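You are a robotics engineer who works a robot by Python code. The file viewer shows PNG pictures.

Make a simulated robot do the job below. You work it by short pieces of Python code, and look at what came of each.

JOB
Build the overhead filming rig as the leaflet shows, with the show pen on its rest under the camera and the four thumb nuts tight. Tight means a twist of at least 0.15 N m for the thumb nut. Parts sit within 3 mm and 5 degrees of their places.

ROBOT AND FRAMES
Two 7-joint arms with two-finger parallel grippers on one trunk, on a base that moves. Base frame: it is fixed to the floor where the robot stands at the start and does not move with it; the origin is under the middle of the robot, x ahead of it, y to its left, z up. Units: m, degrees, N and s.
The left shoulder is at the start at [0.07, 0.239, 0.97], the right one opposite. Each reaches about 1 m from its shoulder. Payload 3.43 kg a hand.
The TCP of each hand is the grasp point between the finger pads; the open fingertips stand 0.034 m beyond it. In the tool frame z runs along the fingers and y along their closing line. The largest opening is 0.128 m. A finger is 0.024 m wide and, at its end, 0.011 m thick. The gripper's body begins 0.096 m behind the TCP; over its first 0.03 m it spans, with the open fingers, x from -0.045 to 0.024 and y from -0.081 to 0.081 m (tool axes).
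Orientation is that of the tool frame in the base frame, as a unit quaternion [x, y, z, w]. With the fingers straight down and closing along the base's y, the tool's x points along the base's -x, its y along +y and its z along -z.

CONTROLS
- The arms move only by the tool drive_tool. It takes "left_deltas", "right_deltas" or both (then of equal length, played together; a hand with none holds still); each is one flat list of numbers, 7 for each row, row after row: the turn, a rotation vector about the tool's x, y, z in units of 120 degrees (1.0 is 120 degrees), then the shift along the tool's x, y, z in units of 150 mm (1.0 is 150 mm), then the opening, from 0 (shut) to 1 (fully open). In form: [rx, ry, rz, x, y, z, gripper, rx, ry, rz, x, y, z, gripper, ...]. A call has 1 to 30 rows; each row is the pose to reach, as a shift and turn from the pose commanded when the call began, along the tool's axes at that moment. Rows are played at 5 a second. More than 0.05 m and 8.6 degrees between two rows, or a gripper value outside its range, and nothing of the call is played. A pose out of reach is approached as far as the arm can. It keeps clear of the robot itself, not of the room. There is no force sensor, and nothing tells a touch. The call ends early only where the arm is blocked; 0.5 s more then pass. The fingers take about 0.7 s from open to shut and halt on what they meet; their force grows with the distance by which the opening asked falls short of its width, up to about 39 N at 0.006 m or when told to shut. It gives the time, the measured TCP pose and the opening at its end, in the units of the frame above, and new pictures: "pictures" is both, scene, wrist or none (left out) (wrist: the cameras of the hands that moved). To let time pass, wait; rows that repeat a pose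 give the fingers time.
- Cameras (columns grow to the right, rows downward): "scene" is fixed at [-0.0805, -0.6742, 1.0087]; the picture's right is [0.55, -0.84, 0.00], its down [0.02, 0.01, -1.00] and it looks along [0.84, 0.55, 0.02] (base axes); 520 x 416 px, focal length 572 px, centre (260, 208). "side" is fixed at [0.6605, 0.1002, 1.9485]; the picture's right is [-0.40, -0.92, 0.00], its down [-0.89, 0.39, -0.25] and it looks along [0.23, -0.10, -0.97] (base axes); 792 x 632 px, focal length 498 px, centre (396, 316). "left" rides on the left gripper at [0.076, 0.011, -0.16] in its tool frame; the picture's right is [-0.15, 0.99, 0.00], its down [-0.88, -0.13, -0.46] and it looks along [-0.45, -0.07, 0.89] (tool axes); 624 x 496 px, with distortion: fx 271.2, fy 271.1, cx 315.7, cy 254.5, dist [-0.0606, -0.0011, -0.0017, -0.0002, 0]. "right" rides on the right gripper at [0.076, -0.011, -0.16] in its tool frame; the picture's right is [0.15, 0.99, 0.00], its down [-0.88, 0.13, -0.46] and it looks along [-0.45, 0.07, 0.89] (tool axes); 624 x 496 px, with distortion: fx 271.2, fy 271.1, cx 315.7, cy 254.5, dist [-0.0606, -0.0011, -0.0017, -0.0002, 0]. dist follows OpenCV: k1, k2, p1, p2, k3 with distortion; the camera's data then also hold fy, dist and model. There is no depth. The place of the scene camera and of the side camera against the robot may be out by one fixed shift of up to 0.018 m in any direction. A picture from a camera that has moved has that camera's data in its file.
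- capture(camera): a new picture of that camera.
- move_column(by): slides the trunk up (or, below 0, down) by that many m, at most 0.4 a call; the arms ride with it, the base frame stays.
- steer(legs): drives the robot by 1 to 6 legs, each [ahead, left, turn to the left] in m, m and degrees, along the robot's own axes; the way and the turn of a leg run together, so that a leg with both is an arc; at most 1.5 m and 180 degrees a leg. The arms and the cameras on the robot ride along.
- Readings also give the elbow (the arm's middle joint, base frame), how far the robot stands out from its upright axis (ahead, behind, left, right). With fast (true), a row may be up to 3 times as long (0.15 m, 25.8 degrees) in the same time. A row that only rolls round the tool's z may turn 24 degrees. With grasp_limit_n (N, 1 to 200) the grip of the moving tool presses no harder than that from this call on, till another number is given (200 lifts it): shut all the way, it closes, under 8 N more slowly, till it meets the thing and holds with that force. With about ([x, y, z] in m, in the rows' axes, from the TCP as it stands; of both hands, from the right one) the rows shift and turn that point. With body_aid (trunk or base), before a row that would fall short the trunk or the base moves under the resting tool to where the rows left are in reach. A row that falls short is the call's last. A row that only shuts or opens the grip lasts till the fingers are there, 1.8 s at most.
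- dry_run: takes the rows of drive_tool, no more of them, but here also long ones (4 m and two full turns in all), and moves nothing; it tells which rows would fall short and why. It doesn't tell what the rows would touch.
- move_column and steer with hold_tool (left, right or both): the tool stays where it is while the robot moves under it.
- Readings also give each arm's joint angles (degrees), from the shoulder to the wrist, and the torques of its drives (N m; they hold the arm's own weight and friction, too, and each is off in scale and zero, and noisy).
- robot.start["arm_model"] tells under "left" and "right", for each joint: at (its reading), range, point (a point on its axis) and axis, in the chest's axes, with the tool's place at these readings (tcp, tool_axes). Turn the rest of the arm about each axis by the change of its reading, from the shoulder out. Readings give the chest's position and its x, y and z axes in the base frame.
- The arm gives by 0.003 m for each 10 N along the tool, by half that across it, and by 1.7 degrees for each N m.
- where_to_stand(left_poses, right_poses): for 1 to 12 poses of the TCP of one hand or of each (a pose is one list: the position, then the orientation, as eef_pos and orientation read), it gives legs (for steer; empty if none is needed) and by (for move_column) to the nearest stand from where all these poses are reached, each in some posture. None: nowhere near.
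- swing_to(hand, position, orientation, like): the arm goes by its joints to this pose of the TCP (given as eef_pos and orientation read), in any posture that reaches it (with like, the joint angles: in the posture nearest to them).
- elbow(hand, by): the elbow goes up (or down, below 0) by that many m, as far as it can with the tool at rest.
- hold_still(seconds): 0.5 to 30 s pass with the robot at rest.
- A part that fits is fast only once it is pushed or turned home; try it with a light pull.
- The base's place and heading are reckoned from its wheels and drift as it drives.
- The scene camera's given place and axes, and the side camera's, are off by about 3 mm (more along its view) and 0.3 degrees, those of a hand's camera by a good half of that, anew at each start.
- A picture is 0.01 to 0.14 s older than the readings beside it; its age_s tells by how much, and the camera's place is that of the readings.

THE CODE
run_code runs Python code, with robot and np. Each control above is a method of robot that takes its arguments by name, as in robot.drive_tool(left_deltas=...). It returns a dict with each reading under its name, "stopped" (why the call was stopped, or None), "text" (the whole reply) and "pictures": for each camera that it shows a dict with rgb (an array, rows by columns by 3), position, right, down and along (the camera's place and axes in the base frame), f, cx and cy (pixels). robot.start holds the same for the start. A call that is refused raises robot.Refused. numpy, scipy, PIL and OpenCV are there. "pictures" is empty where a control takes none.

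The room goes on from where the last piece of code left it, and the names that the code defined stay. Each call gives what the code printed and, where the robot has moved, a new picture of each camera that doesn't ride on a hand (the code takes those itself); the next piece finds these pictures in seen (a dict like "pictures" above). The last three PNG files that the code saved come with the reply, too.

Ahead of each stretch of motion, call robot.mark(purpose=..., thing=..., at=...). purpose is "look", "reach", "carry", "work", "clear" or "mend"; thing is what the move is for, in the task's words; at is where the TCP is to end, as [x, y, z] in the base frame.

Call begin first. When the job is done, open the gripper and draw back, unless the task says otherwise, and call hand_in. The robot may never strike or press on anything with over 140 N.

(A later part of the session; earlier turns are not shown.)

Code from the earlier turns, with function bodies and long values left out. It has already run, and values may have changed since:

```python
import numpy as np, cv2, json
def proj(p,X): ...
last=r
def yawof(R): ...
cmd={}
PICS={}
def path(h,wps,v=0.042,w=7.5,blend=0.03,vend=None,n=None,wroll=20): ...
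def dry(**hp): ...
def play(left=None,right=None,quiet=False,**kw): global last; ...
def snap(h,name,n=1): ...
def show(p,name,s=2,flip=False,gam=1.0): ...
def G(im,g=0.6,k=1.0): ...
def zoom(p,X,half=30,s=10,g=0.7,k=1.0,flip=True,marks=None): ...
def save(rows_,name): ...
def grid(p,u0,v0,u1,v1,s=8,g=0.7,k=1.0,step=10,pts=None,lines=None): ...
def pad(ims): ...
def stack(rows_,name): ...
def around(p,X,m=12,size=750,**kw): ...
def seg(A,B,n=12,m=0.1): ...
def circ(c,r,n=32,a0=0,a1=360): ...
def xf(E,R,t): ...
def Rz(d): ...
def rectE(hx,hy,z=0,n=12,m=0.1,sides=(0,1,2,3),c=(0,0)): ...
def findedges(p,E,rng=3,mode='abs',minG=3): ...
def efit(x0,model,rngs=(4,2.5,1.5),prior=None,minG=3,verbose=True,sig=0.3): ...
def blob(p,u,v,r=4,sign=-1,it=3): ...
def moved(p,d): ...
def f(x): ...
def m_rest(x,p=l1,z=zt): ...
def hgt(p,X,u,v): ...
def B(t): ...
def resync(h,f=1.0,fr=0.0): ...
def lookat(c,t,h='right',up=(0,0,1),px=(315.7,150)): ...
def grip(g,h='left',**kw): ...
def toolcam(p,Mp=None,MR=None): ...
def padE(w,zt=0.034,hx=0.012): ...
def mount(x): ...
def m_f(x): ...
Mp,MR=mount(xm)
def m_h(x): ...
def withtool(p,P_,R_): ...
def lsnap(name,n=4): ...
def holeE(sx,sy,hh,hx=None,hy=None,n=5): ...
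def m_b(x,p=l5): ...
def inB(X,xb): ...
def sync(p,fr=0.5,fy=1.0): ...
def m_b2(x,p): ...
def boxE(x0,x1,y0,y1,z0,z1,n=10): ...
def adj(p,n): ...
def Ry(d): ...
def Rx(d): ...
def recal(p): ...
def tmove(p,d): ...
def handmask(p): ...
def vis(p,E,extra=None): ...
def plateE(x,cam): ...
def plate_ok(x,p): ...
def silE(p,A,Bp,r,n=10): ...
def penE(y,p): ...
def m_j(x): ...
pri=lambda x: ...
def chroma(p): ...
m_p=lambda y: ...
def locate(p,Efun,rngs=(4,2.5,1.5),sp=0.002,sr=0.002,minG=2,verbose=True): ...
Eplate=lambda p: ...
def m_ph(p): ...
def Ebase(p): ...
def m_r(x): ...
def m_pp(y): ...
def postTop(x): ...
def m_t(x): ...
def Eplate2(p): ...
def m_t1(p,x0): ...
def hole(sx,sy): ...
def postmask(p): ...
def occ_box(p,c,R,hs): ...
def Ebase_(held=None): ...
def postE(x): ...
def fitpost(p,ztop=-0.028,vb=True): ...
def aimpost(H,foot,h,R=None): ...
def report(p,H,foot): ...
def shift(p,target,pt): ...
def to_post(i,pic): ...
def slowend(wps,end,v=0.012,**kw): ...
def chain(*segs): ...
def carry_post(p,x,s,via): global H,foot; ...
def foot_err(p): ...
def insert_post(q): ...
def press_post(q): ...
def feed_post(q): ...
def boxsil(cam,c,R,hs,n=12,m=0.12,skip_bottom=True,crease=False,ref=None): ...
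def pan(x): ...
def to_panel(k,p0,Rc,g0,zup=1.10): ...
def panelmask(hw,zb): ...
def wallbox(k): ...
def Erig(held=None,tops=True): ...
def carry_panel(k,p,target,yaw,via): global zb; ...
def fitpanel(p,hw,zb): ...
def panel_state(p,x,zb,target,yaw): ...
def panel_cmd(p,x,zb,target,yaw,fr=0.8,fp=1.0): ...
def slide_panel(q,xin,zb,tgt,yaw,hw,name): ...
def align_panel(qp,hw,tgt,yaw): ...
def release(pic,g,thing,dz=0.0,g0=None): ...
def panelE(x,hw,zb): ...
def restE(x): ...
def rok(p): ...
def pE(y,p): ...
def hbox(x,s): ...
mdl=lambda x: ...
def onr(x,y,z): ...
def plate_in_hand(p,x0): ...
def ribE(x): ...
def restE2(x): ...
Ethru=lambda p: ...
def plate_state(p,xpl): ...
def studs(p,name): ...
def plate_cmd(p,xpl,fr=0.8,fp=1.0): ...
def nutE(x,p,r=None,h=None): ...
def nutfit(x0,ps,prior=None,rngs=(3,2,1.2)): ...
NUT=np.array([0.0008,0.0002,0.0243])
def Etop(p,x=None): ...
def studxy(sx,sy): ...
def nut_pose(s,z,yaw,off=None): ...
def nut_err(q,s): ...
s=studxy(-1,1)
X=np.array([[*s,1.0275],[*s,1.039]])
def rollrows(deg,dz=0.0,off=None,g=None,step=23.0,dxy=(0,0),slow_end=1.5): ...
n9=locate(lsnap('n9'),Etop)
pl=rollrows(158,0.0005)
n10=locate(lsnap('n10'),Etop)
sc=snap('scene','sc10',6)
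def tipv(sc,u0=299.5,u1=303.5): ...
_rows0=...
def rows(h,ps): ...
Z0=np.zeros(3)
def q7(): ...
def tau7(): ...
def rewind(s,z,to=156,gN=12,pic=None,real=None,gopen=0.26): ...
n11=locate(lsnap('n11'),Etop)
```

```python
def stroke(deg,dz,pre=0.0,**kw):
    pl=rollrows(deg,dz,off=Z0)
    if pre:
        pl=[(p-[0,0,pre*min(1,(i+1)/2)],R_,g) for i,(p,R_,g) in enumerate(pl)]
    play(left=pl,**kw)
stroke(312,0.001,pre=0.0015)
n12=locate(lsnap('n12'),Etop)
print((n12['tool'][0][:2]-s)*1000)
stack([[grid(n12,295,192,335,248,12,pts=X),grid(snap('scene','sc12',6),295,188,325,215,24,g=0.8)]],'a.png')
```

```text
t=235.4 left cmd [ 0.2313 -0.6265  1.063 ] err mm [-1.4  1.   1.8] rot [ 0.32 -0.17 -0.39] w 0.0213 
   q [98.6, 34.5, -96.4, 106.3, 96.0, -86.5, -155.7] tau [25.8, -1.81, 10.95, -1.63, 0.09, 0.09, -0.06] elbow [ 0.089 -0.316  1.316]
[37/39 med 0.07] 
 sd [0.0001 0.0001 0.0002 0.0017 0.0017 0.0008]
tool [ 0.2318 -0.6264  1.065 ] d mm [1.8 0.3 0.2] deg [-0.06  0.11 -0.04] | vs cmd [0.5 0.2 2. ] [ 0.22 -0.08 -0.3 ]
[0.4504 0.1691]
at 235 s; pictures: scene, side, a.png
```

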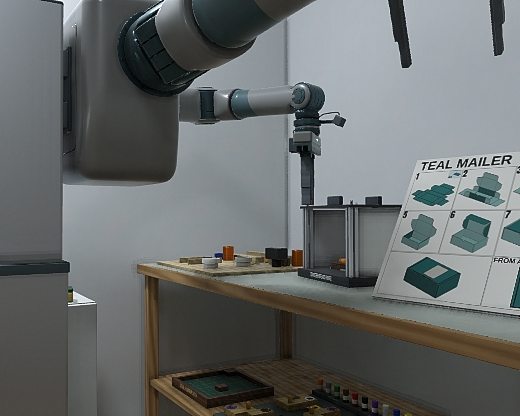

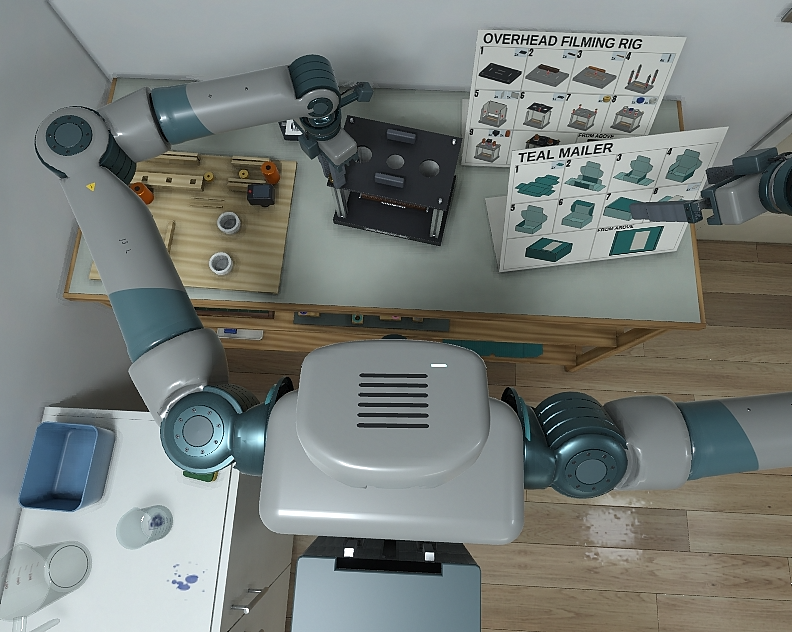

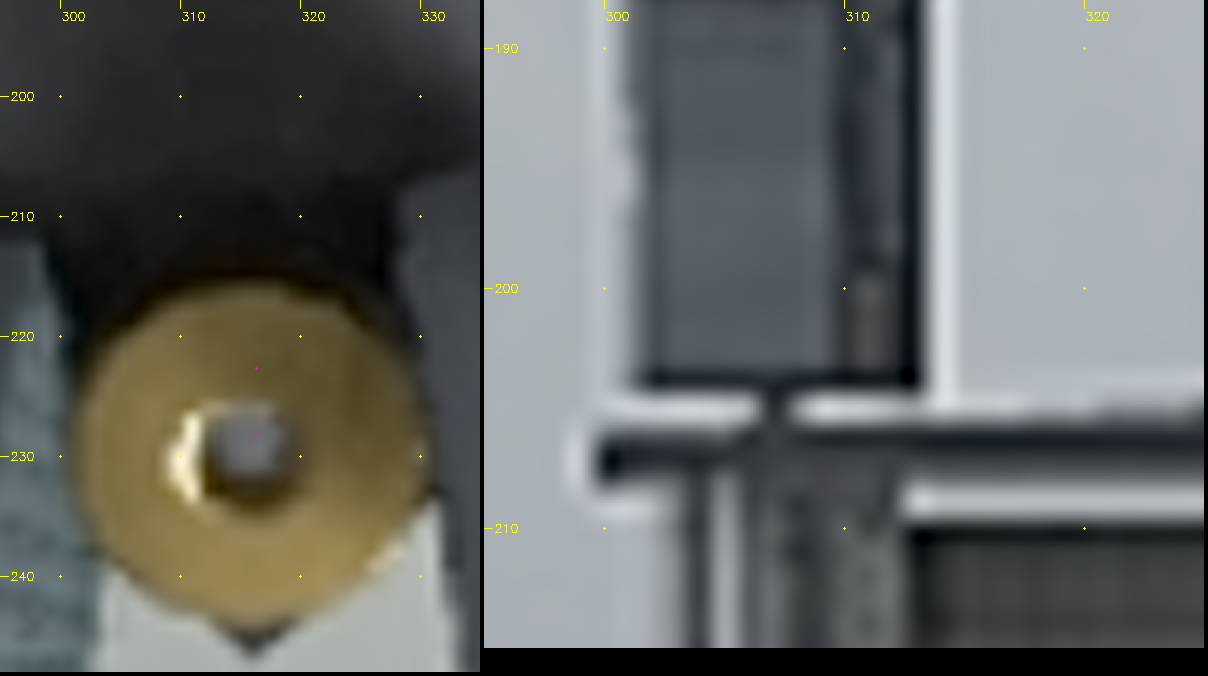

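```python
def taus(n=6):
    o=[]
    for i in range(n):
        r=robot.capture(camera='left'); o.append(r['left_joint torques'][6] if 'left_joint torques' in r else np.nan)
    return np.round(o,2)
print(taus())
rewind(s,1.0648,to=160)
n13=locate(lsnap('n13'),Etop); print(taus())
stroke(316,0.001,pre=0.0005)
n14=locate(lsnap('n14'),Etop); print(taus())
stack([[grid(n13,295,205,335,248,12,pts=X),grid(n14,295,205,335,248,12,pts=X),grid(snap('scene','sc14',6),295,188,325,215,18,g=0.8)]],'a.png')
```

```text
[nan nan nan nan nan nan]
t=240.6 left cmd [ 0.2313 -0.6265  1.0648] err mm [-0.7 -0.5  1.2] rot [ 0.35 -0.09 -0.03] w 0.0213 
   q [112.3, 31.1, -115.7, 106.1, 104.9, -72.2, 157.6] tau [26.83, -3.31, 10.24, -2.3, 0.16, 0.19, 0.15] elbow [ 0.08  -0.335  1.4  ]
[42/46 med 0.15] 
 sd [0.0001 0.0001 0.0002 0.0014 0.0015 0.001 ]
tool [ 0.2312 -0.627   1.0662] d mm [1.6 0.8 1. ] deg [ 0.    0.14 -0.03] | vs cmd [-0.1 -0.5  1.4] [ 0.38  0.02 -0.06]
[nan nan nan nan nan nan]
t=244.2 left cmd [ 0.2313 -0.6265  1.0633] err mm [ 0.6 -0.8  1.2] rot [ 0.36  0.05 -0.19] w 0.0213 
   q [99.6, 34.1, -97.2, 105.8, 96.9, -86.4, -156.1] tau [26.89, -3.87, 12.06, -2.33, -0.22, 0.35, 0.09] elbow [ 0.089 -0.321  1.322]
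[40/40 med 0.07] 
 sd [0.0001 0.0001 0.0002 0.0017 0.0017 0.0008]
tool [ 0.232  -0.6266  1.0649] d mm [0.7 1.1 1. ] deg [-0.01  0.07 -0.09] | vs cmd [ 0.7 -0.   1.6] [ 0.49  0.13 -0.16]
[nan nan nan nan nan nan]
at 244 s; pictures: scene, side, a.png
```

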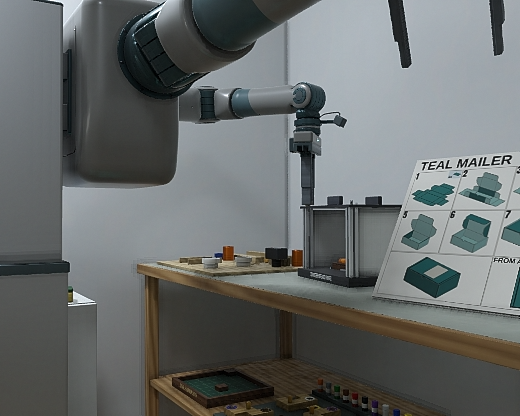

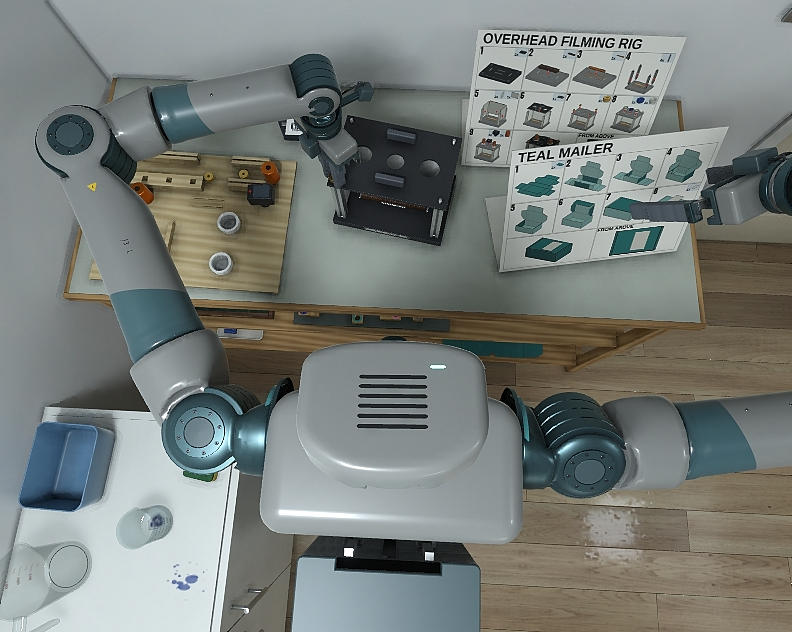

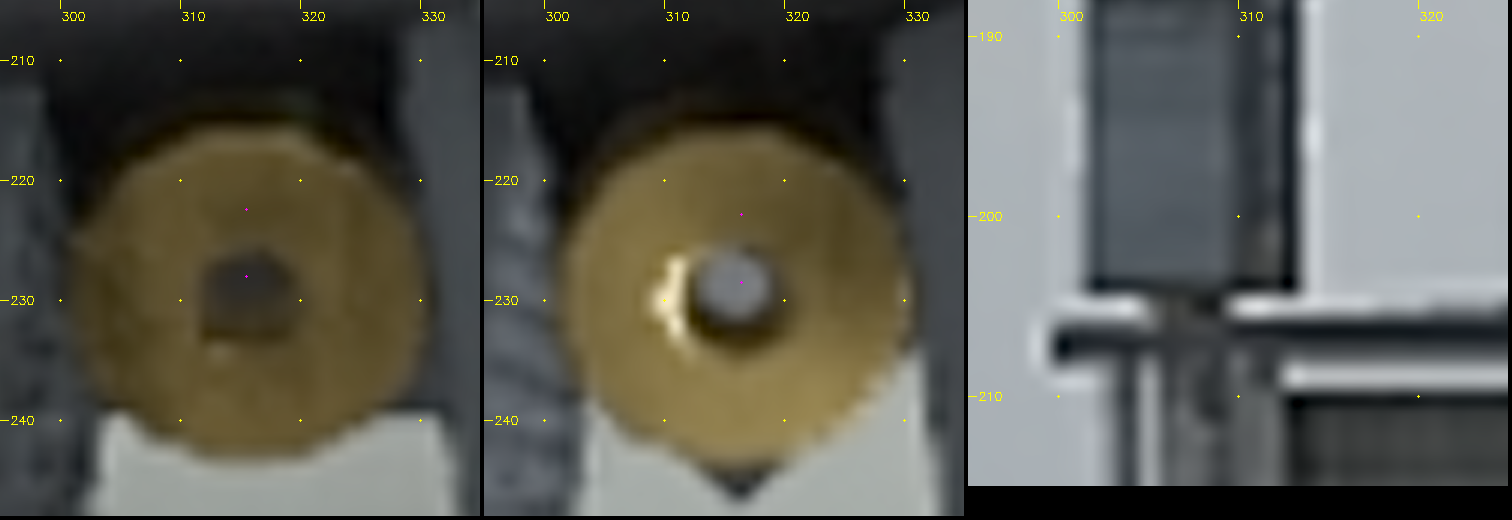

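```python
rewind(s,1.0645,to=160)
n15=locate(lsnap('n15'),Etop)
stroke(158,0.0005)
n16=lsnap('n16')
stack([[grid(n15,295,205,335,248,12,pts=X),grid(n16,295,205,335,248,12,pts=X),grid(snap('scene','sc16',6),295,188,325,215,18,g=0.8)]],'a.png')
```

```text
t=249.6 left cmd [ 0.2313 -0.6265  1.0645] err mm [-0.4 -0.8  0. ] rot [ 0.19 -0.12 -0.23] w 0.0211 
   q [112.2, 31.1, -115.8, 105.9, 105.0, -72.2, 157.4] tau [26.72, -4.26, 10.27, -4.37, -0.59, 0.3, 0.06] elbow [ 0.08  -0.339  1.4  ]
[44/46 med 0.12] 
 sd [0.0001 0.0001 0.0002 0.0014 0.0015 0.001 ]
tool [ 0.2315 -0.6263  1.0654] d mm [1.3 1.3 1.1] deg [-0.    0.01 -0.01] | vs cmd [0.2 0.2 0.9] [ 0.25  0.06 -0.17]
t=252.0 left cmd [ 0.2313 -0.6265  1.064 ] err mm [-0.5 -0.6  0. ] rot [ 0.3   0.13 -0.27] w 0.0211 
   q [104.4, 33.5, -104.3, 105.9, 99.7, -81.0, 1.3] tau [28.17, -3.95, 13.03, -2.77, -0.4, 0.58, 0.05] elbow [ 0.084 -0.325  1.349]
at 252 s; pictures: scene, side, a.png
```

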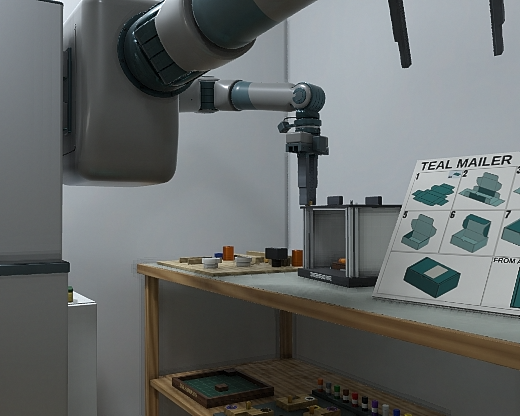

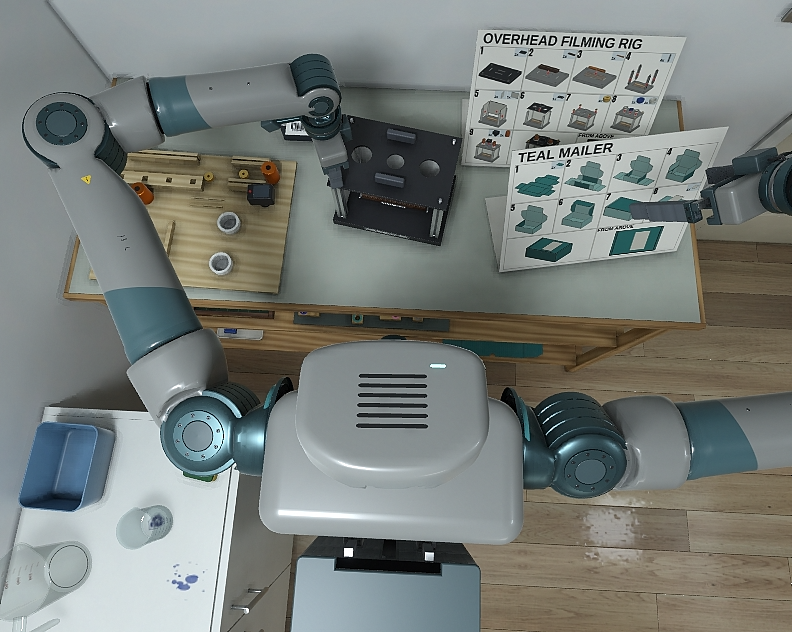

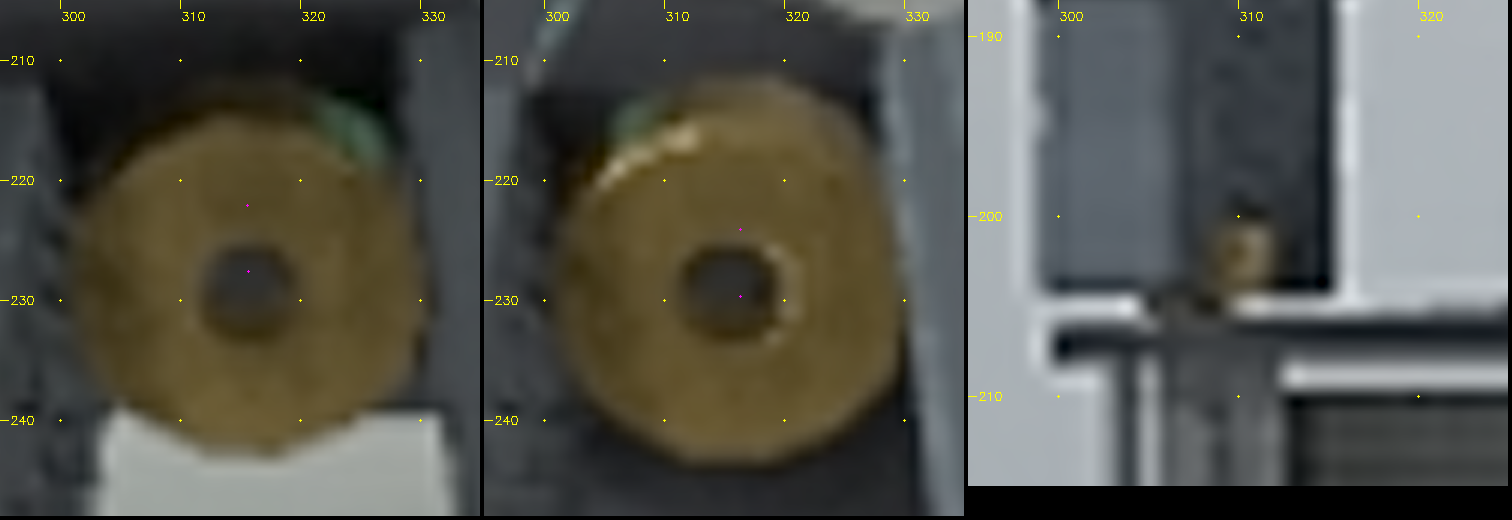

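```python
stroke(158,0.0005)
n17=locate(lsnap('n17'),Etop)
stack([[grid(n17,295,205,335,248,12,pts=X),grid(snap('scene','sc17',6),295,188,325,215,18,g=0.8)]],'a.png')
```

```text
t=254.2 left cmd [ 0.2313 -0.6265  1.0635] err mm [-0.3  0.7  1.2] rot [ 0.56 -0.1  -0.01] w 0.0211 
   q [99.4, 34.2, -97.1, 105.9, 96.8, -86.5, -155.6] tau [28.43, -4.0, 13.25, -1.7, -0.39, 0.57, 0.15] elbow [ 0.088 -0.317  1.319]
[40/40 med 0.09] 
 sd [0.0001 0.0001 0.0002 0.0017 0.0016 0.0007]
tool [ 0.2318 -0.6263  1.0647] d mm [0.4 0.2 0.7] deg [-0.04  0.07  0.01] | vs cmd [0.5 0.2 1.2] [ 0.51  0.14 -0.06]
at 254 s; pictures: scene, side, a.png
```

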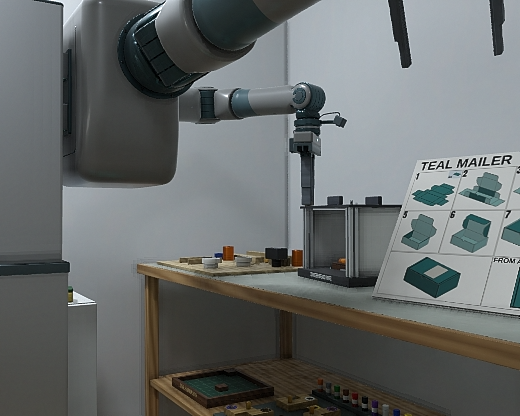

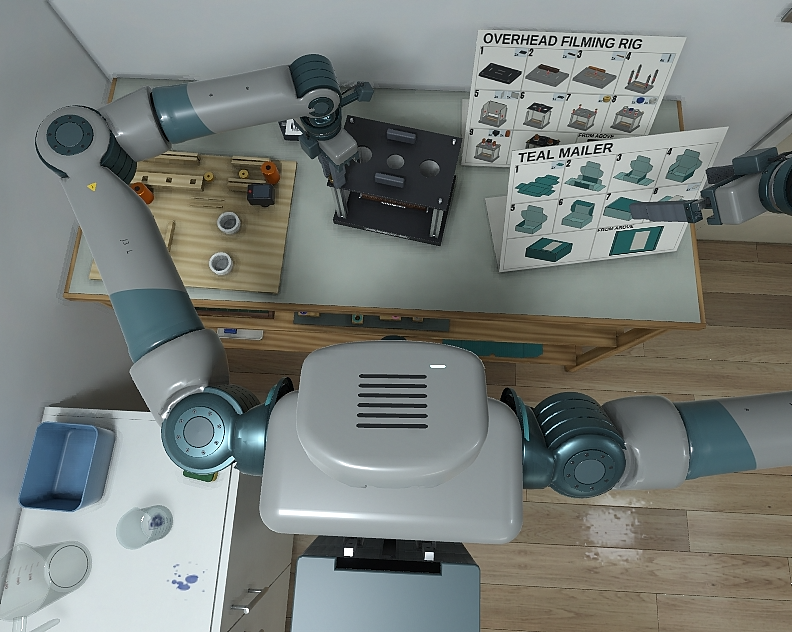

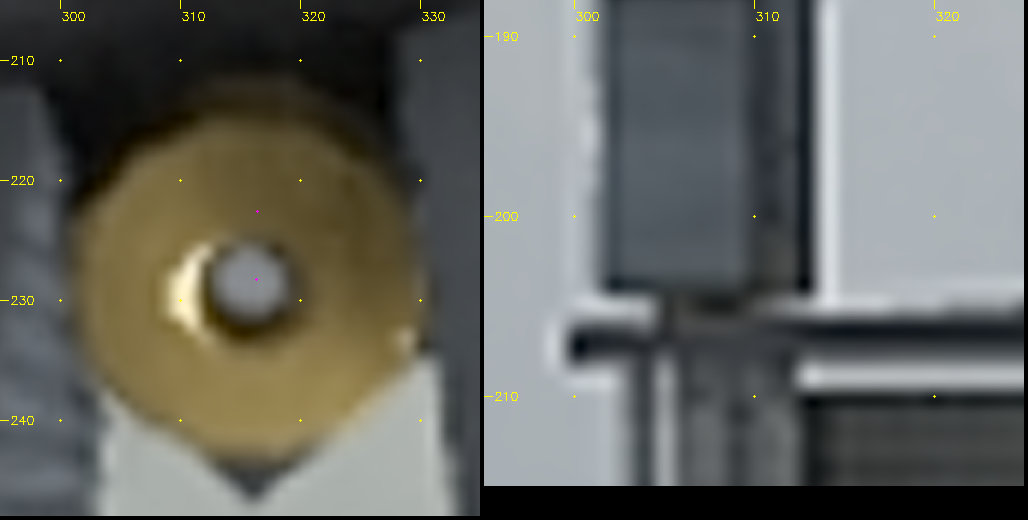

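```python
rewind(s,1.0645,to=160,gN=15)
n18=locate(lsnap('n18'),Etop)
tot=0
for i in range(4):
    stroke(79,0.0002); tot+=79
    if tau7()<-0.08: break
print(tot)
n19=lsnap('n19')
stack([[grid(n18,295,205,335,248,12,pts=X),grid(n19,295,205,335,248,12,pts=X),grid(snap('scene','sc19',6),295,188,325,215,18,g=0.8)]],'a.png')
```

```text
t=259.2 left cmd [ 0.2313 -0.6265  1.0645] err mm [-0.3  0.6  0.7] rot [ 0.51 -0.05  0.03] w 0.0211 
   q [112.2, 31.0, -115.6, 105.9, 104.9, -72.5, 157.6] tau [26.15, -5.46, 11.23, -3.67, -0.08, 0.39, 0.08] elbow [ 0.08  -0.338  1.399]
[44/46 med 0.12] 
 sd [0.0001 0.0001 0.0002 0.0014 0.0015 0.001 ]
tool [ 0.2314 -0.6267  1.0651] d mm [0.7 0.2 0.6] deg [ 0.01  0.1  -0.02] | vs cmd [ 0.1 -0.2  0.6] [ 0.55  0.04 -0.03]
t=260.8 left cmd [ 0.2313 -0.6265  1.0643] err mm [-0.8  0.8  0.6] rot [ 0.29 -0.15 -0.24] w 0.021 
   q [107.7, 32.7, -109.1, 106.1, 101.7, -77.4, 79.7] tau [26.12, -4.33, 11.33, -2.41, -0.17, 0.36, 0.12] elbow [ 0.082 -0.325  1.372]
t=262.3 left cmd [ 0.2313 -0.6265  1.0641] err mm [-0.4  1.1  0.6] rot [ 0.4   0.09 -0.15] w 0.021 
   q [103.5, 33.6, -103.4, 105.9, 99.1, -81.7, 1.3] tau [28.53, -4.86, 13.3, -2.69, -0.23, 0.51, 0.09] elbow [ 0.085 -0.321  1.346]
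t=263.8 left cmd [ 0.2313 -0.6265  1.0639] err mm [-0.1  1.3  0.6] rot [ 0.21 -0.14 -0.07] w 0.0211 
   q [101.4, 34.1, -99.9, 106.0, 97.8, -84.2, -77.3] tau [29.14, -4.18, 13.76, -2.44, -0.33, 0.48, -0.01] elbow [ 0.083 -0.32   1.334]
t=265.4 left cmd [ 0.2313 -0.6265  1.0637] err mm [0.1 0.6 0.7] rot [0.27 0.18 0.03] w 0.0211 
   q [99.1, 34.3, -96.8, 105.8, 96.7, -86.5, -155.9] tau [28.46, -4.0, 12.44, -2.35, -0.17, 0.37, 0.06] elbow [ 0.09  -0.317  1.319]
316
at 265 s; pictures: scene, side, a.png
```

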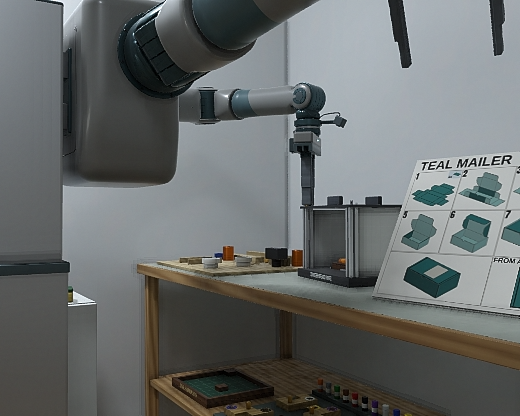

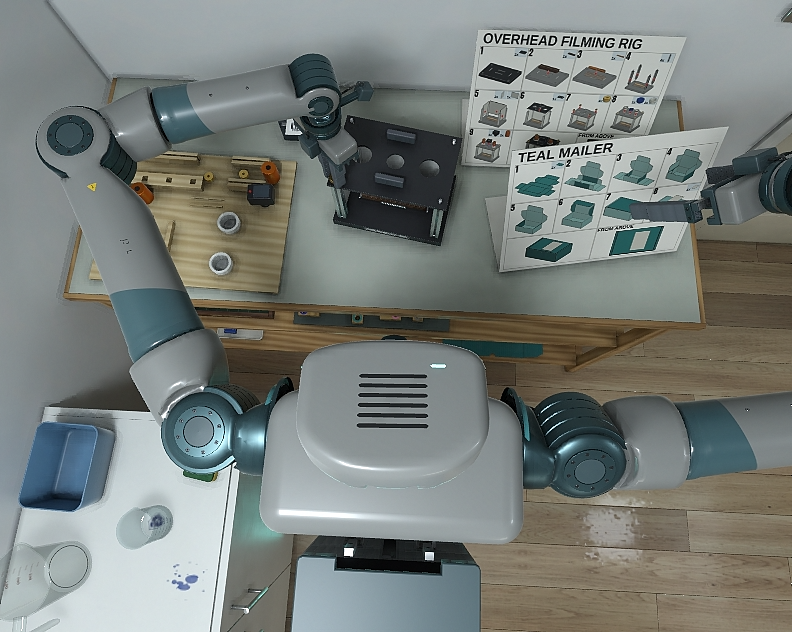

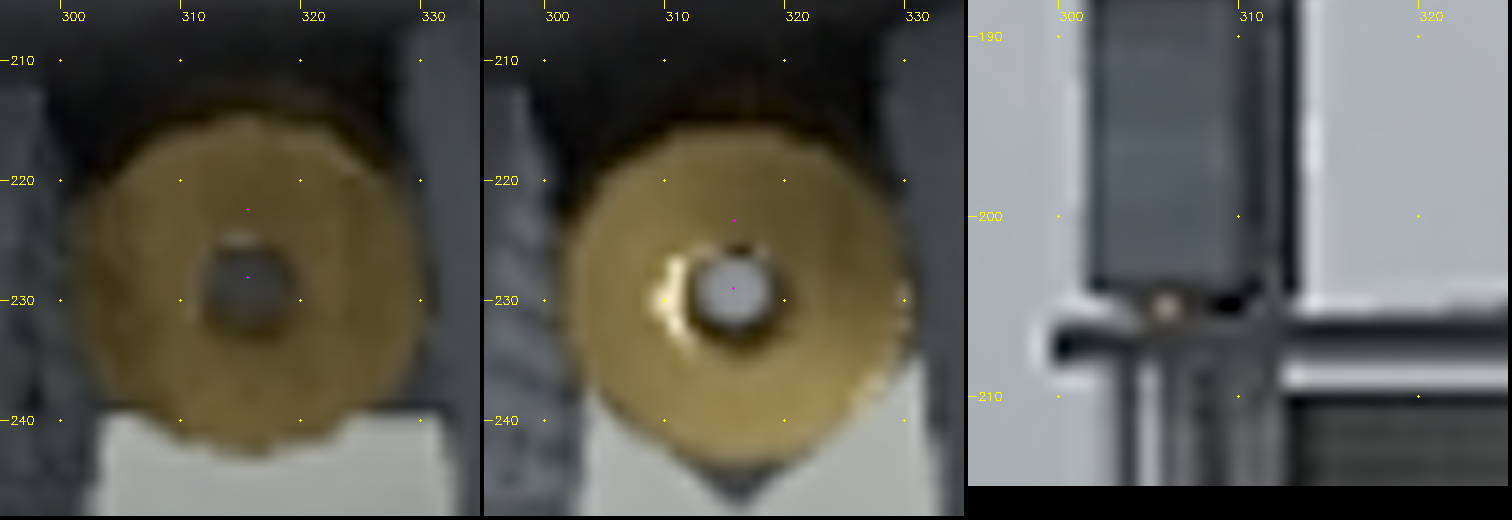

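```python
n19=locate(n19,Etop)
rewind(s,1.0645,to=160,gN=15)
n20=locate(lsnap('n20'),Etop)
tot=0; PP=[]
for i in range(4):
    stroke(79,0.0001); tot+=79; PP.append(lsnap(f'n21_{i}'))
    if tau7()<-0.08: break
print(tot)
stack([[grid(p,297,210,335,248,9) for p in [n20]+PP],[grid(snap('scene','sc21',6),295,188,325,215,18,g=0.8)]],'a.png')
```

```text
[40/40 med 0.10] 
 sd [0.0001 0.0001 0.0002 0.0017 0.0017 0.0008]
tool [ 0.2322 -0.6268  1.0646] d mm [ 0.6 -0.   0.8] deg [-0.04  0.09  0.03] | vs cmd [ 0.9 -0.3  0.9] [0.37 0.32 0.04]
t=270.2 left cmd [ 0.2313 -0.6265  1.0645] err mm [-0.5  0.3  0.6] rot [ 0.13 -0.22 -0.14] w 0.0213 
   q [111.9, 31.3, -115.1, 106.2, 104.5, -72.7, 157.5] tau [28.2, -3.77, 11.83, -4.45, -0.51, 0.14, 0.05] elbow [ 0.079 -0.337  1.396]
[43/46 med 0.12] 
 sd [0.0001 0.0001 0.0002 0.0015 0.0015 0.001 ]
tool [ 0.2314 -0.627   1.065 ] d mm [ 0.7 -0.3  0.4] deg [-0.05  0.11 -0.05] | vs cmd [ 0.1 -0.5  0.5] [ 0.32 -0.1  -0.01]
t=271.7 left cmd [ 0.2313 -0.6265  1.0644] err mm [ 0.5 -0.4  0.7] rot [ 0.36 -0.    0.27] w 0.0209 
   q [106.9, 32.8, -108.3, 105.8, 101.2, -78.0, 79.7] tau [27.36, -5.35, 12.01, -3.24, -0.21, 0.48, 0.07] elbow [ 0.084 -0.328  1.365]
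t=273.3 left cmd [ 0.2313 -0.6265  1.0643] err mm [ 0.3 -0.7 -0.3] rot [ 0.06 -0.15  0.01] w 0.0209 
   q [103.9, 33.8, -103.6, 106.1, 99.4, -81.3, 1.1] tau [26.97, -3.9, 10.73, -2.06, 0.03, 0.09, 0.06] elbow [ 0.085 -0.321  1.348]
t=274.8 left cmd [ 0.2313 -0.6265  1.0642] err mm [-0.4 -0.2 -0.1] rot [0.3  0.17 0.1 ] w 0.0211 
   q [101.4, 34.0, -100.2, 105.9, 97.9, -84.1, -77.4] tau [28.86, -4.25, 12.86, -2.23, -0.15, 0.48, 0.05] elbow [ 0.087 -0.318  1.336]
t=276.2 left cmd [ 0.2313 -0.6265  1.0641] err mm [ 0.8  0.1 -0.9] rot [0.25 0.07 0.27] w 0.0213 
   q [98.8, 34.3, -96.4, 105.9, 96.3, -86.8, -155.8] tau [27.99, -3.84, 12.5, -1.12, -0.12, 0.22, 0.07] elbow [ 0.088 -0.319  1.317]
316
at 276 s; pictures: scene, side, a.png
```

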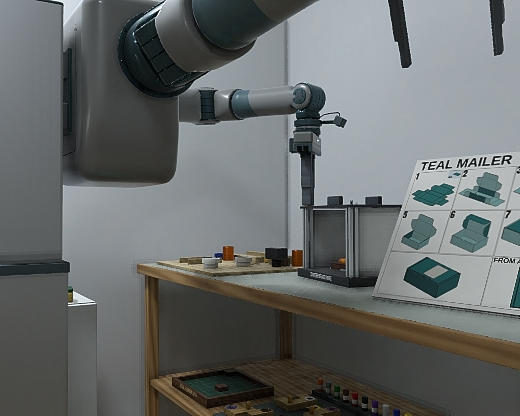

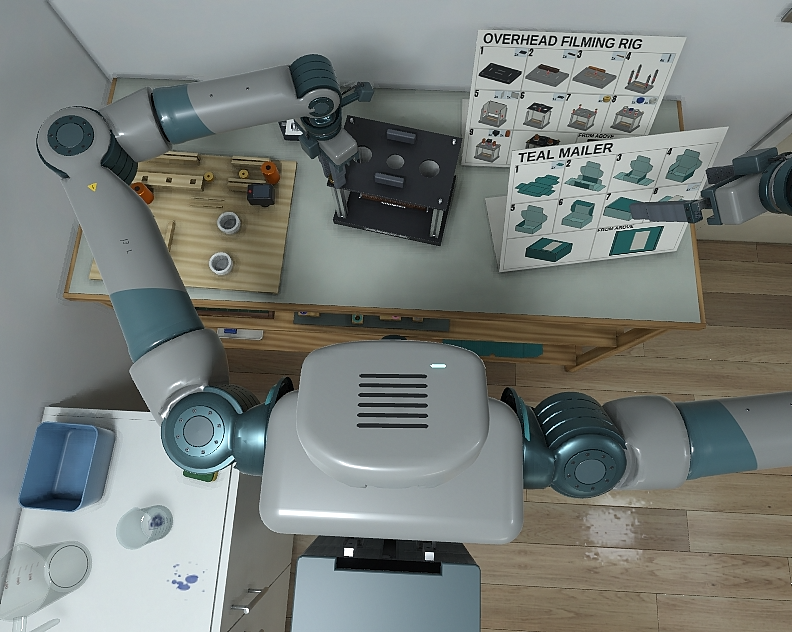

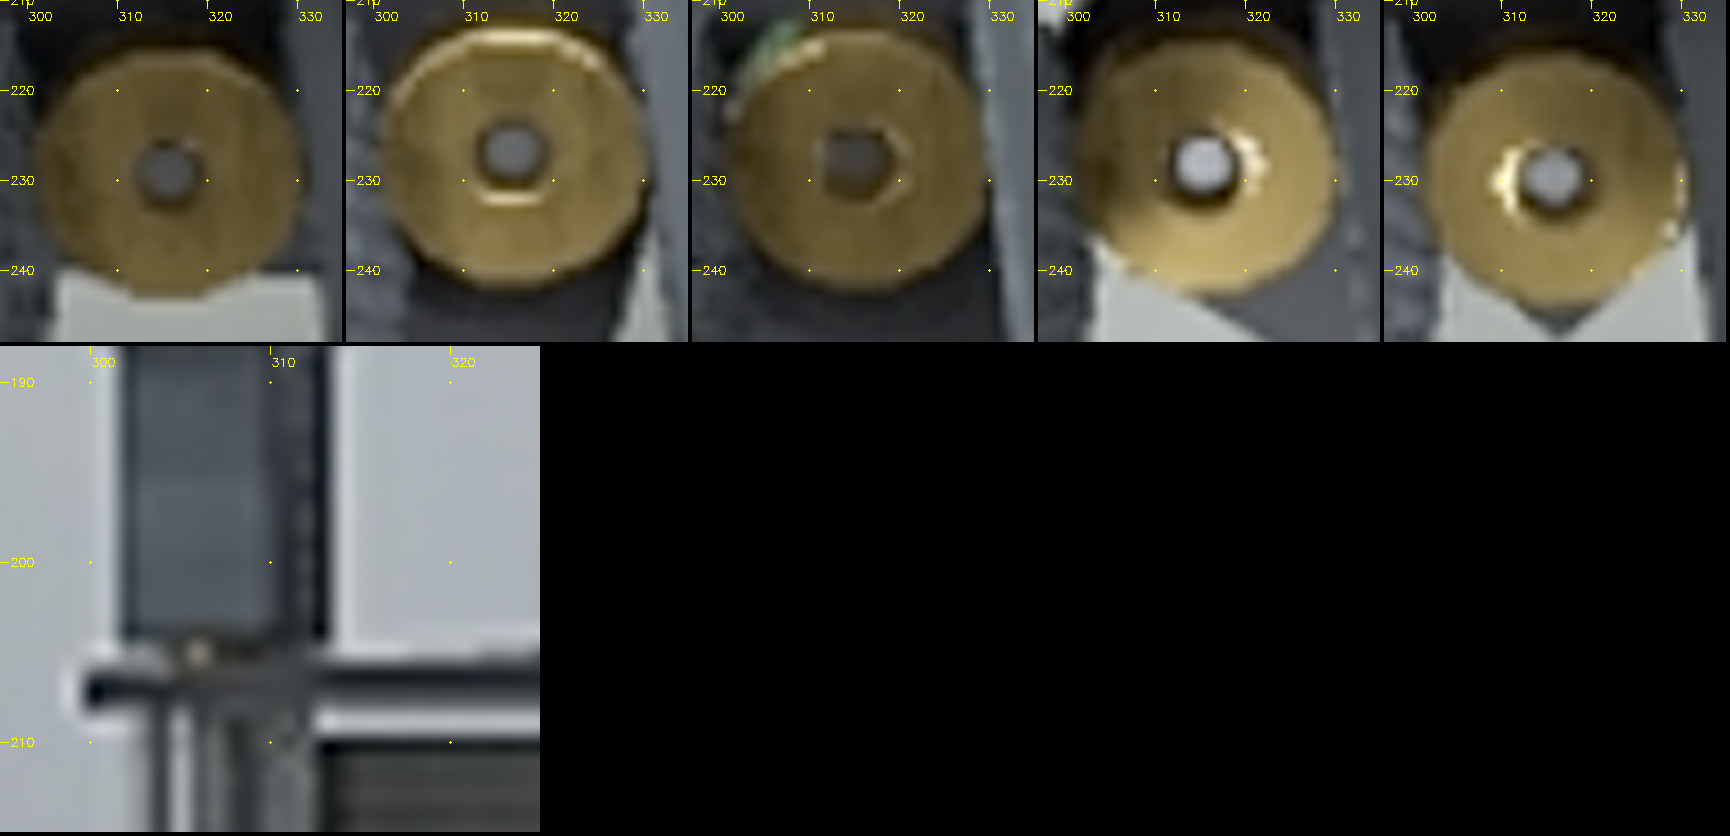

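```python
n21=locate(PP[-1],Etop)
rewind(s,1.0640,to=-95,gN=30)
n22=lsnap('n22'); sd0=snap('side','sd0',4)
PP=[n22]
for i in range(2):
    stroke(15,0.0); PP.append(lsnap(f'n23_{i}'))
sd1=snap('side','sd1',4)
stack([[grid(p,297,210,335,248,12) for p in PP],[grid(sd0,320,105,470,255,4,step=20),grid(sd1,320,105,470,255,4,step=20)]],'a.png')
```

```text
[40/40 med 0.10] 
 sd [0.0001 0.0001 0.0002 0.0017 0.0016 0.0008]
tool [ 0.2324 -0.6269  1.0643] d mm [0.3 0.7 1.6] deg [-0.02  0.11  0.01] | vs cmd [ 1.  -0.4  0.2] [0.35 0.13 0.31]
t=279.0 left cmd [ 0.2313 -0.6265  1.064 ] err mm [-0.1  0.5 -0.1] rot [ 0.22  0.08 -0.1 ] w 0.0206 
   q [100.1, 34.2, -98.7, 105.9, 97.1, -85.0, -95.2] tau [28.21, -3.43, 12.81, -2.45, -0.37, 0.59, 0.14] elbow [ 0.088 -0.322  1.324]
t=280.0 left cmd [ 0.2313 -0.6265  1.064 ] err mm [0.  0.3 0. ] rot [ 0.39 -0.15 -0.11] w 0.0207 
   q [100.5, 34.2, -98.7, 106.0, 97.2, -85.0, -110.0] tau [29.23, -4.87, 12.68, -1.96, -0.05, 0.56, 0.06] elbow [ 0.086 -0.318  1.328]
t=280.9 left cmd [ 0.2313 -0.6265  1.064 ] err mm [0.1 0.5 0.4] rot [ 0.09  0.24 -0.01] w 0.0211 
   q [99.6, 34.3, -97.5, 105.7, 97.1, -85.9, -125.2] tau [28.4, -3.32, 13.91, -1.29, -0.01, 0.46, -0.02] elbow [ 0.088 -0.318  1.321]
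at 281 s; pictures: scene, side, a.png
```

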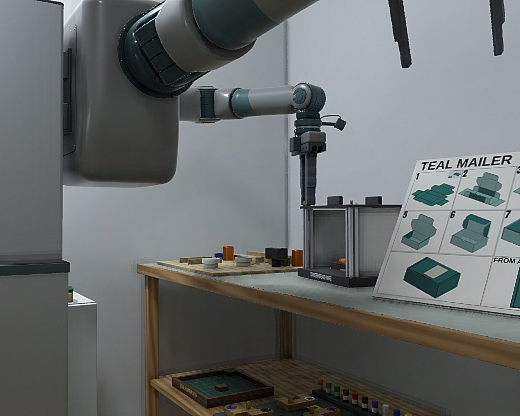

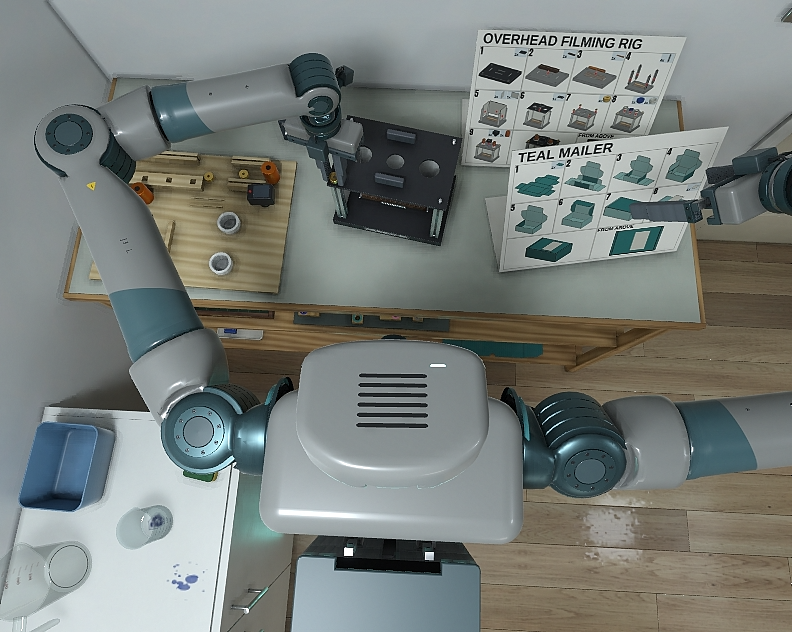

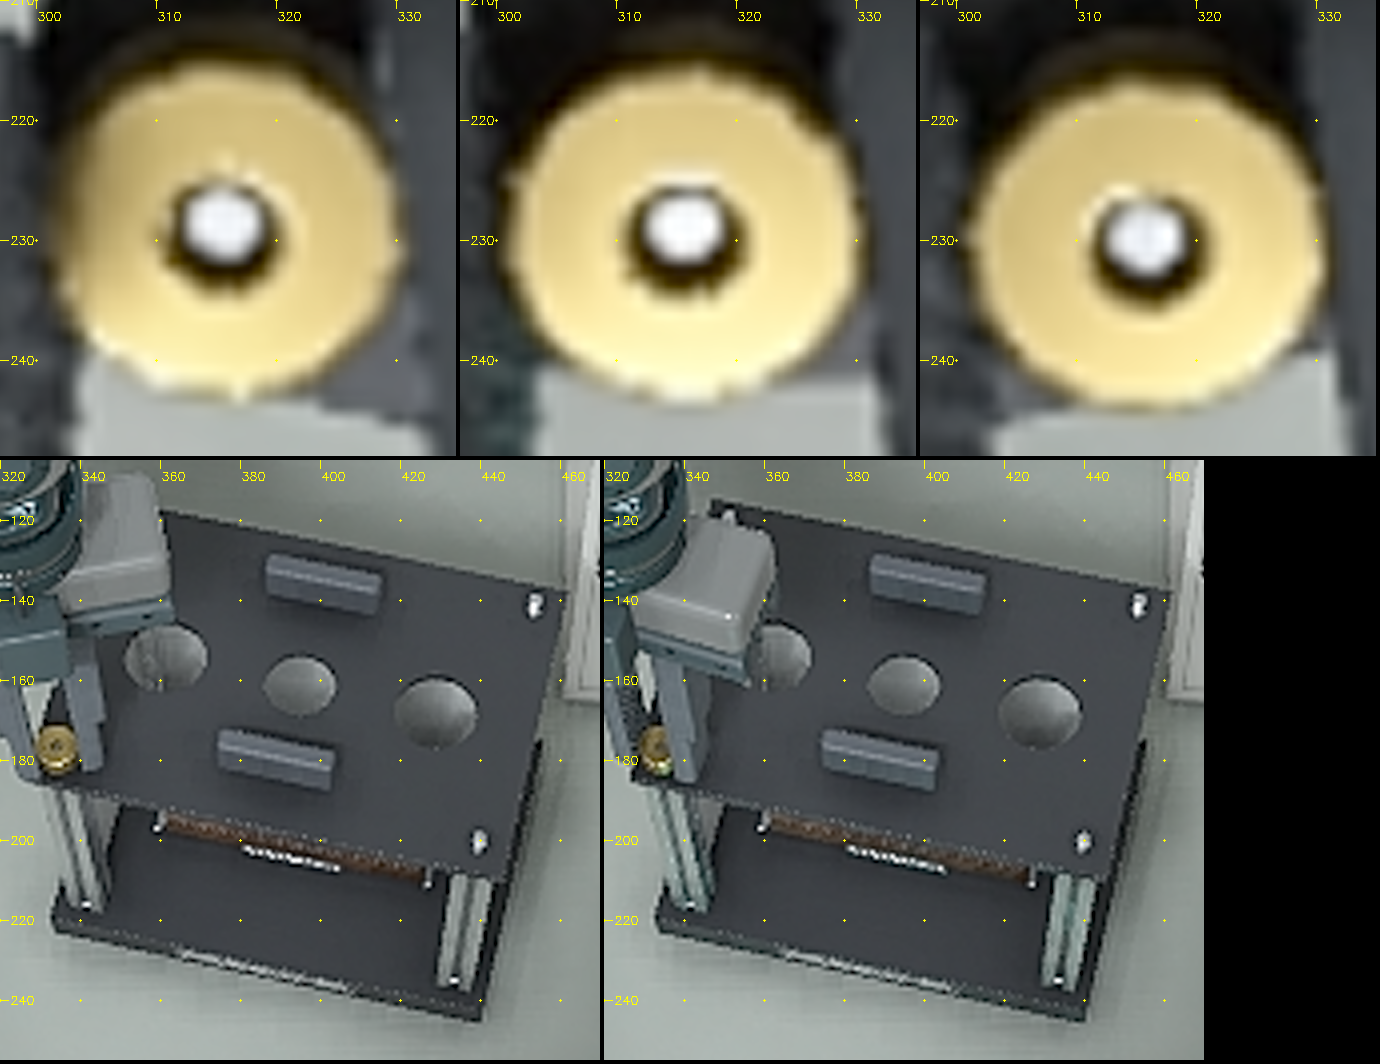

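```python
p0,R0,g=cmd['left']
t0=last['t'] if 't' in last else None
pl=[(p0,R0@Rz(a),0.0) for a in (2,4,6,7.5,9,10)]
play(left=pl)
print(last['text'][:900])
```

```text
t=282.4 left cmd [ 0.2313 -0.6265  1.064 ] err mm [-0.1  0.4  0.2] rot [0.23 0.11 0.09] w 0.021 
   q [99.1, 34.3, -96.8, 105.9, 96.6, -86.5, -134.7] tau [27.38, -2.3, 12.33, -0.33, 0.12, 0.21, 0.01] elbow [ 0.086 -0.319  1.324]
t: 282.4
left_eef_pos: [1.2007, -0.0047, 1.0642]
left_orientation: [0.898, -0.44, -0.001, -0.002]
left_grip_width: 0.021
left_joint angles: [99.1, 34.3, -96.8, 105.9, 96.6, -86.5, -134.7]
left_joint torques: [27.38, -2.3, 12.33, -0.33, 0.12, 0.21, 0.01]
left_elbow: [1.2056, 0.3351, 1.3236]
right_eef_pos: [0.8235, -0.4494, 1.2771]
right_orientation: [-0.014, 0.97, 0.004, 0.244]
right_grip_width: 0.1279
right_joint angles: [125.8, 84.7, -86.0, 125.1, -71.3, 92.4, -162.9]
right_joint torques: [7.08, -12.57, 6.23, -2.08, -0.16, -0.29, 0.2]
right_elbow: [0.4332, -0.5285, 1.3091]
left joints allow a turn about the tool's z of: [30.0, -310.0]
trunk travel left (down, up): [-0.746, 0.194]
robot x, y, heading: [0.6124, 0.1242, -26.3]
stands out: [0.672, 0.299, 0.524, 0.738]
chest position: [0.6175, 0.1202, 1.2646]
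chest axes: [[0.8954, -0.4452, -0.0035], [0.4452, 0.8954, 0.0011], [0.0027, -0.0025
at 282 s; pictures: scene, side
```

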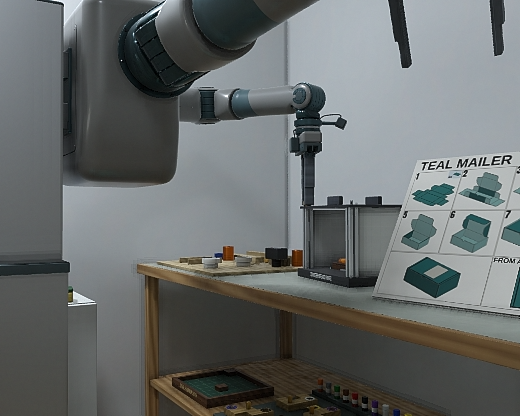

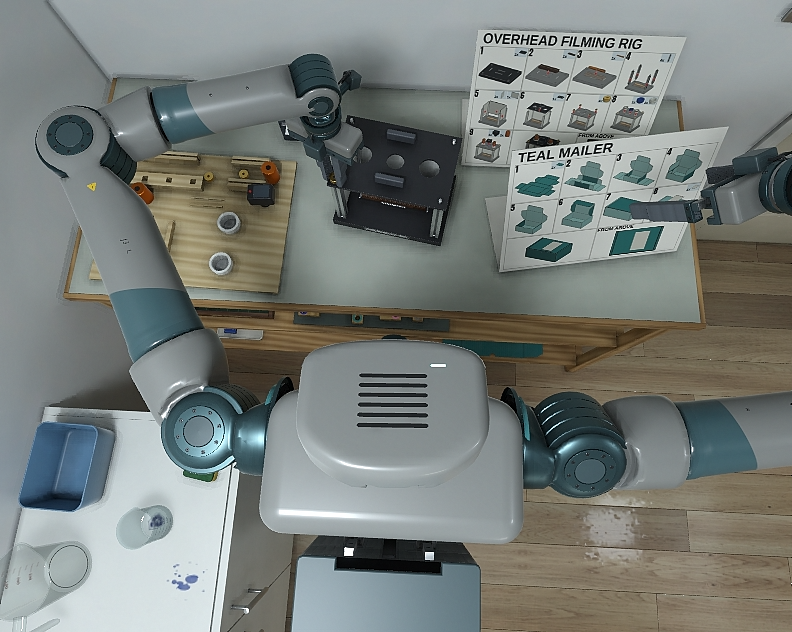

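```python
from scipy.ndimage import map_coordinates
n24=lsnap('n24',8)
def nutpolar(p,c_uv=None):
    tc=toolcam(p,Mp,MR); I=p['f32']; Y=(I[...,0]+I[...,1])/2-I[...,2]*0.6
    c=np.array([0,0,0.0255]); th=np.radians(np.arange(0,360,3.)); rr=np.arange(0.0085,0.0130,0.00005)
    for it in range(3):
        Pp=c+np.stack([np.outer(np.cos(th),rr),np.outer(np.sin(th),rr),np.zeros((len(th),len(rr)))],-1)
        uv=proj(tc,Pp.reshape(-1,3)); V=map_coordinates(Y,[uv[:,1],uv[:,0]],order=3).reshape(len(th),-1)
        Gd=-np.gradient(V,axis=1); w=np.maximum(Gd-0.5*Gd.max(1,keepdims=True),0); r=(w*rr).sum(1)/w.sum(1)
        A=np.stack([np.cos(th),np.sin(th),0*th+1],1); k=np.linalg.lstsq(A,r,rcond=None)[0]; c[:2]+=k[:2]
    return c,th,r-A@k,k[2]
import matplotlib
```

```text
Traceback (most recent call last):
  File "code104", line 13, in <module>
    import matplotlib
ModuleNotFoundError: No module named 'matplotlib'
at 282 s; pictures: none, as the robot has not moved
```

```python
ims=[]
for k in ['n19','n20','n21_0','n21_1','n21_2','n21_3','n22','n23_0','n23_1','n24']:
    p=PICS[k]; c,th,d,r=nutpolar(p); F=np.fft.rfft(d)/len(d)*2
    top=np.argsort(-np.abs(F[5:30]))[:3]+5
    print(k,'yaw',round(yawof(p['cmd'][1]),1),'c',(c[:2]*1000).round(2),'r',round(r*1000,2),[(int(n),round(abs(F[n])*1000,3),round(np.degrees(-np.angle(F[n]))/n%(360/n),1)) for n in top])
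stack([[grid(PICS[k],297,210,335,248,14,g=1.0) for k in ['n23_1','n24']]],'a.png')
```

```text
n19 yaw 133.0 c [-1.08  0.31] r 10.66 [(6, np.float64(0.302), np.float64(5.7)), (5, np.float64(0.243), np.float64(43.8)), (7, np.float64(0.163), np.float64(32.5))]
n20 yaw 88.6 c [-0.97  0.03] r 10.79 [(6, np.float64(0.272), np.float64(7.4)), (5, np.float64(0.269), np.float64(45.4)), (7, np.float64(0.202), np.float64(34.4))]
n21_0 yaw 9.6 c [ 0.84 -0.  ] r 10.93 [(14, np.float64(0.096), np.float64(22.2)), (5, np.float64(0.091), np.float64(51.8)), (9, np.float64(0.072), np.float64(27.5))]
n21_1 yaw -69.4 c [ 0.6  -0.09] r 10.96 [(6, np.float64(0.166), np.float64(17.3)), (8, np.float64(0.126), np.float64(43.3)), (5, np.float64(0.107), np.float64(29.0))]
n21_2 yaw -148.4 c [-0.29 -0.24] r 10.69 [(12, np.float64(0.196), np.float64(25.2)), (8, np.float64(0.186), np.float64(7.4)), (13, np.float64(0.182), np.float64(15.4))]
n21_3 yaw 132.6 c [-1.46  0.28] r 10.72 [(6, np.float64(0.26), np.float64(7.1)), (7, np.float64(0.184), np.float64(34.0)), (5, np.float64(0.137), np.float64(40.9))]
n22 yaw -166.1 c [-0.92  0.15] r 10.34 [(5, np.float64(0.159), np.float64(38.1)), (14, np.float64(0.094), np.float64(4.1)), (7, np.float64(0.084), np.float64(10.1))]
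n23_0 yaw 178.9 c [-1.11 -0.02] r 10.46 [(14, np.float64(0.08), np.float64(12.9)), (6, np.float64(0.077), np.float64(9.5)), (7, np.float64(0.076), np.float64(25.1))]
n23_1 yaw 163.9 c [-1.81  0.13] r 10.44 [(14, np.float64(0.074), np.float64(0.3)), (6, np.float64(0.042), np.float64(50.5)), (10, np.float64(0.041), np.float64(32.2))]
n24 yaw 153.9 c [-1.19  0.16] r 10.51 [(14, np.float64(0.087), np.float64(17.3)), (5, np.float64(0.061), np.float64(46.2)), (13, np.float64(0.054), np.float64(19.2))]
at 282 s; pictures: a.png
```

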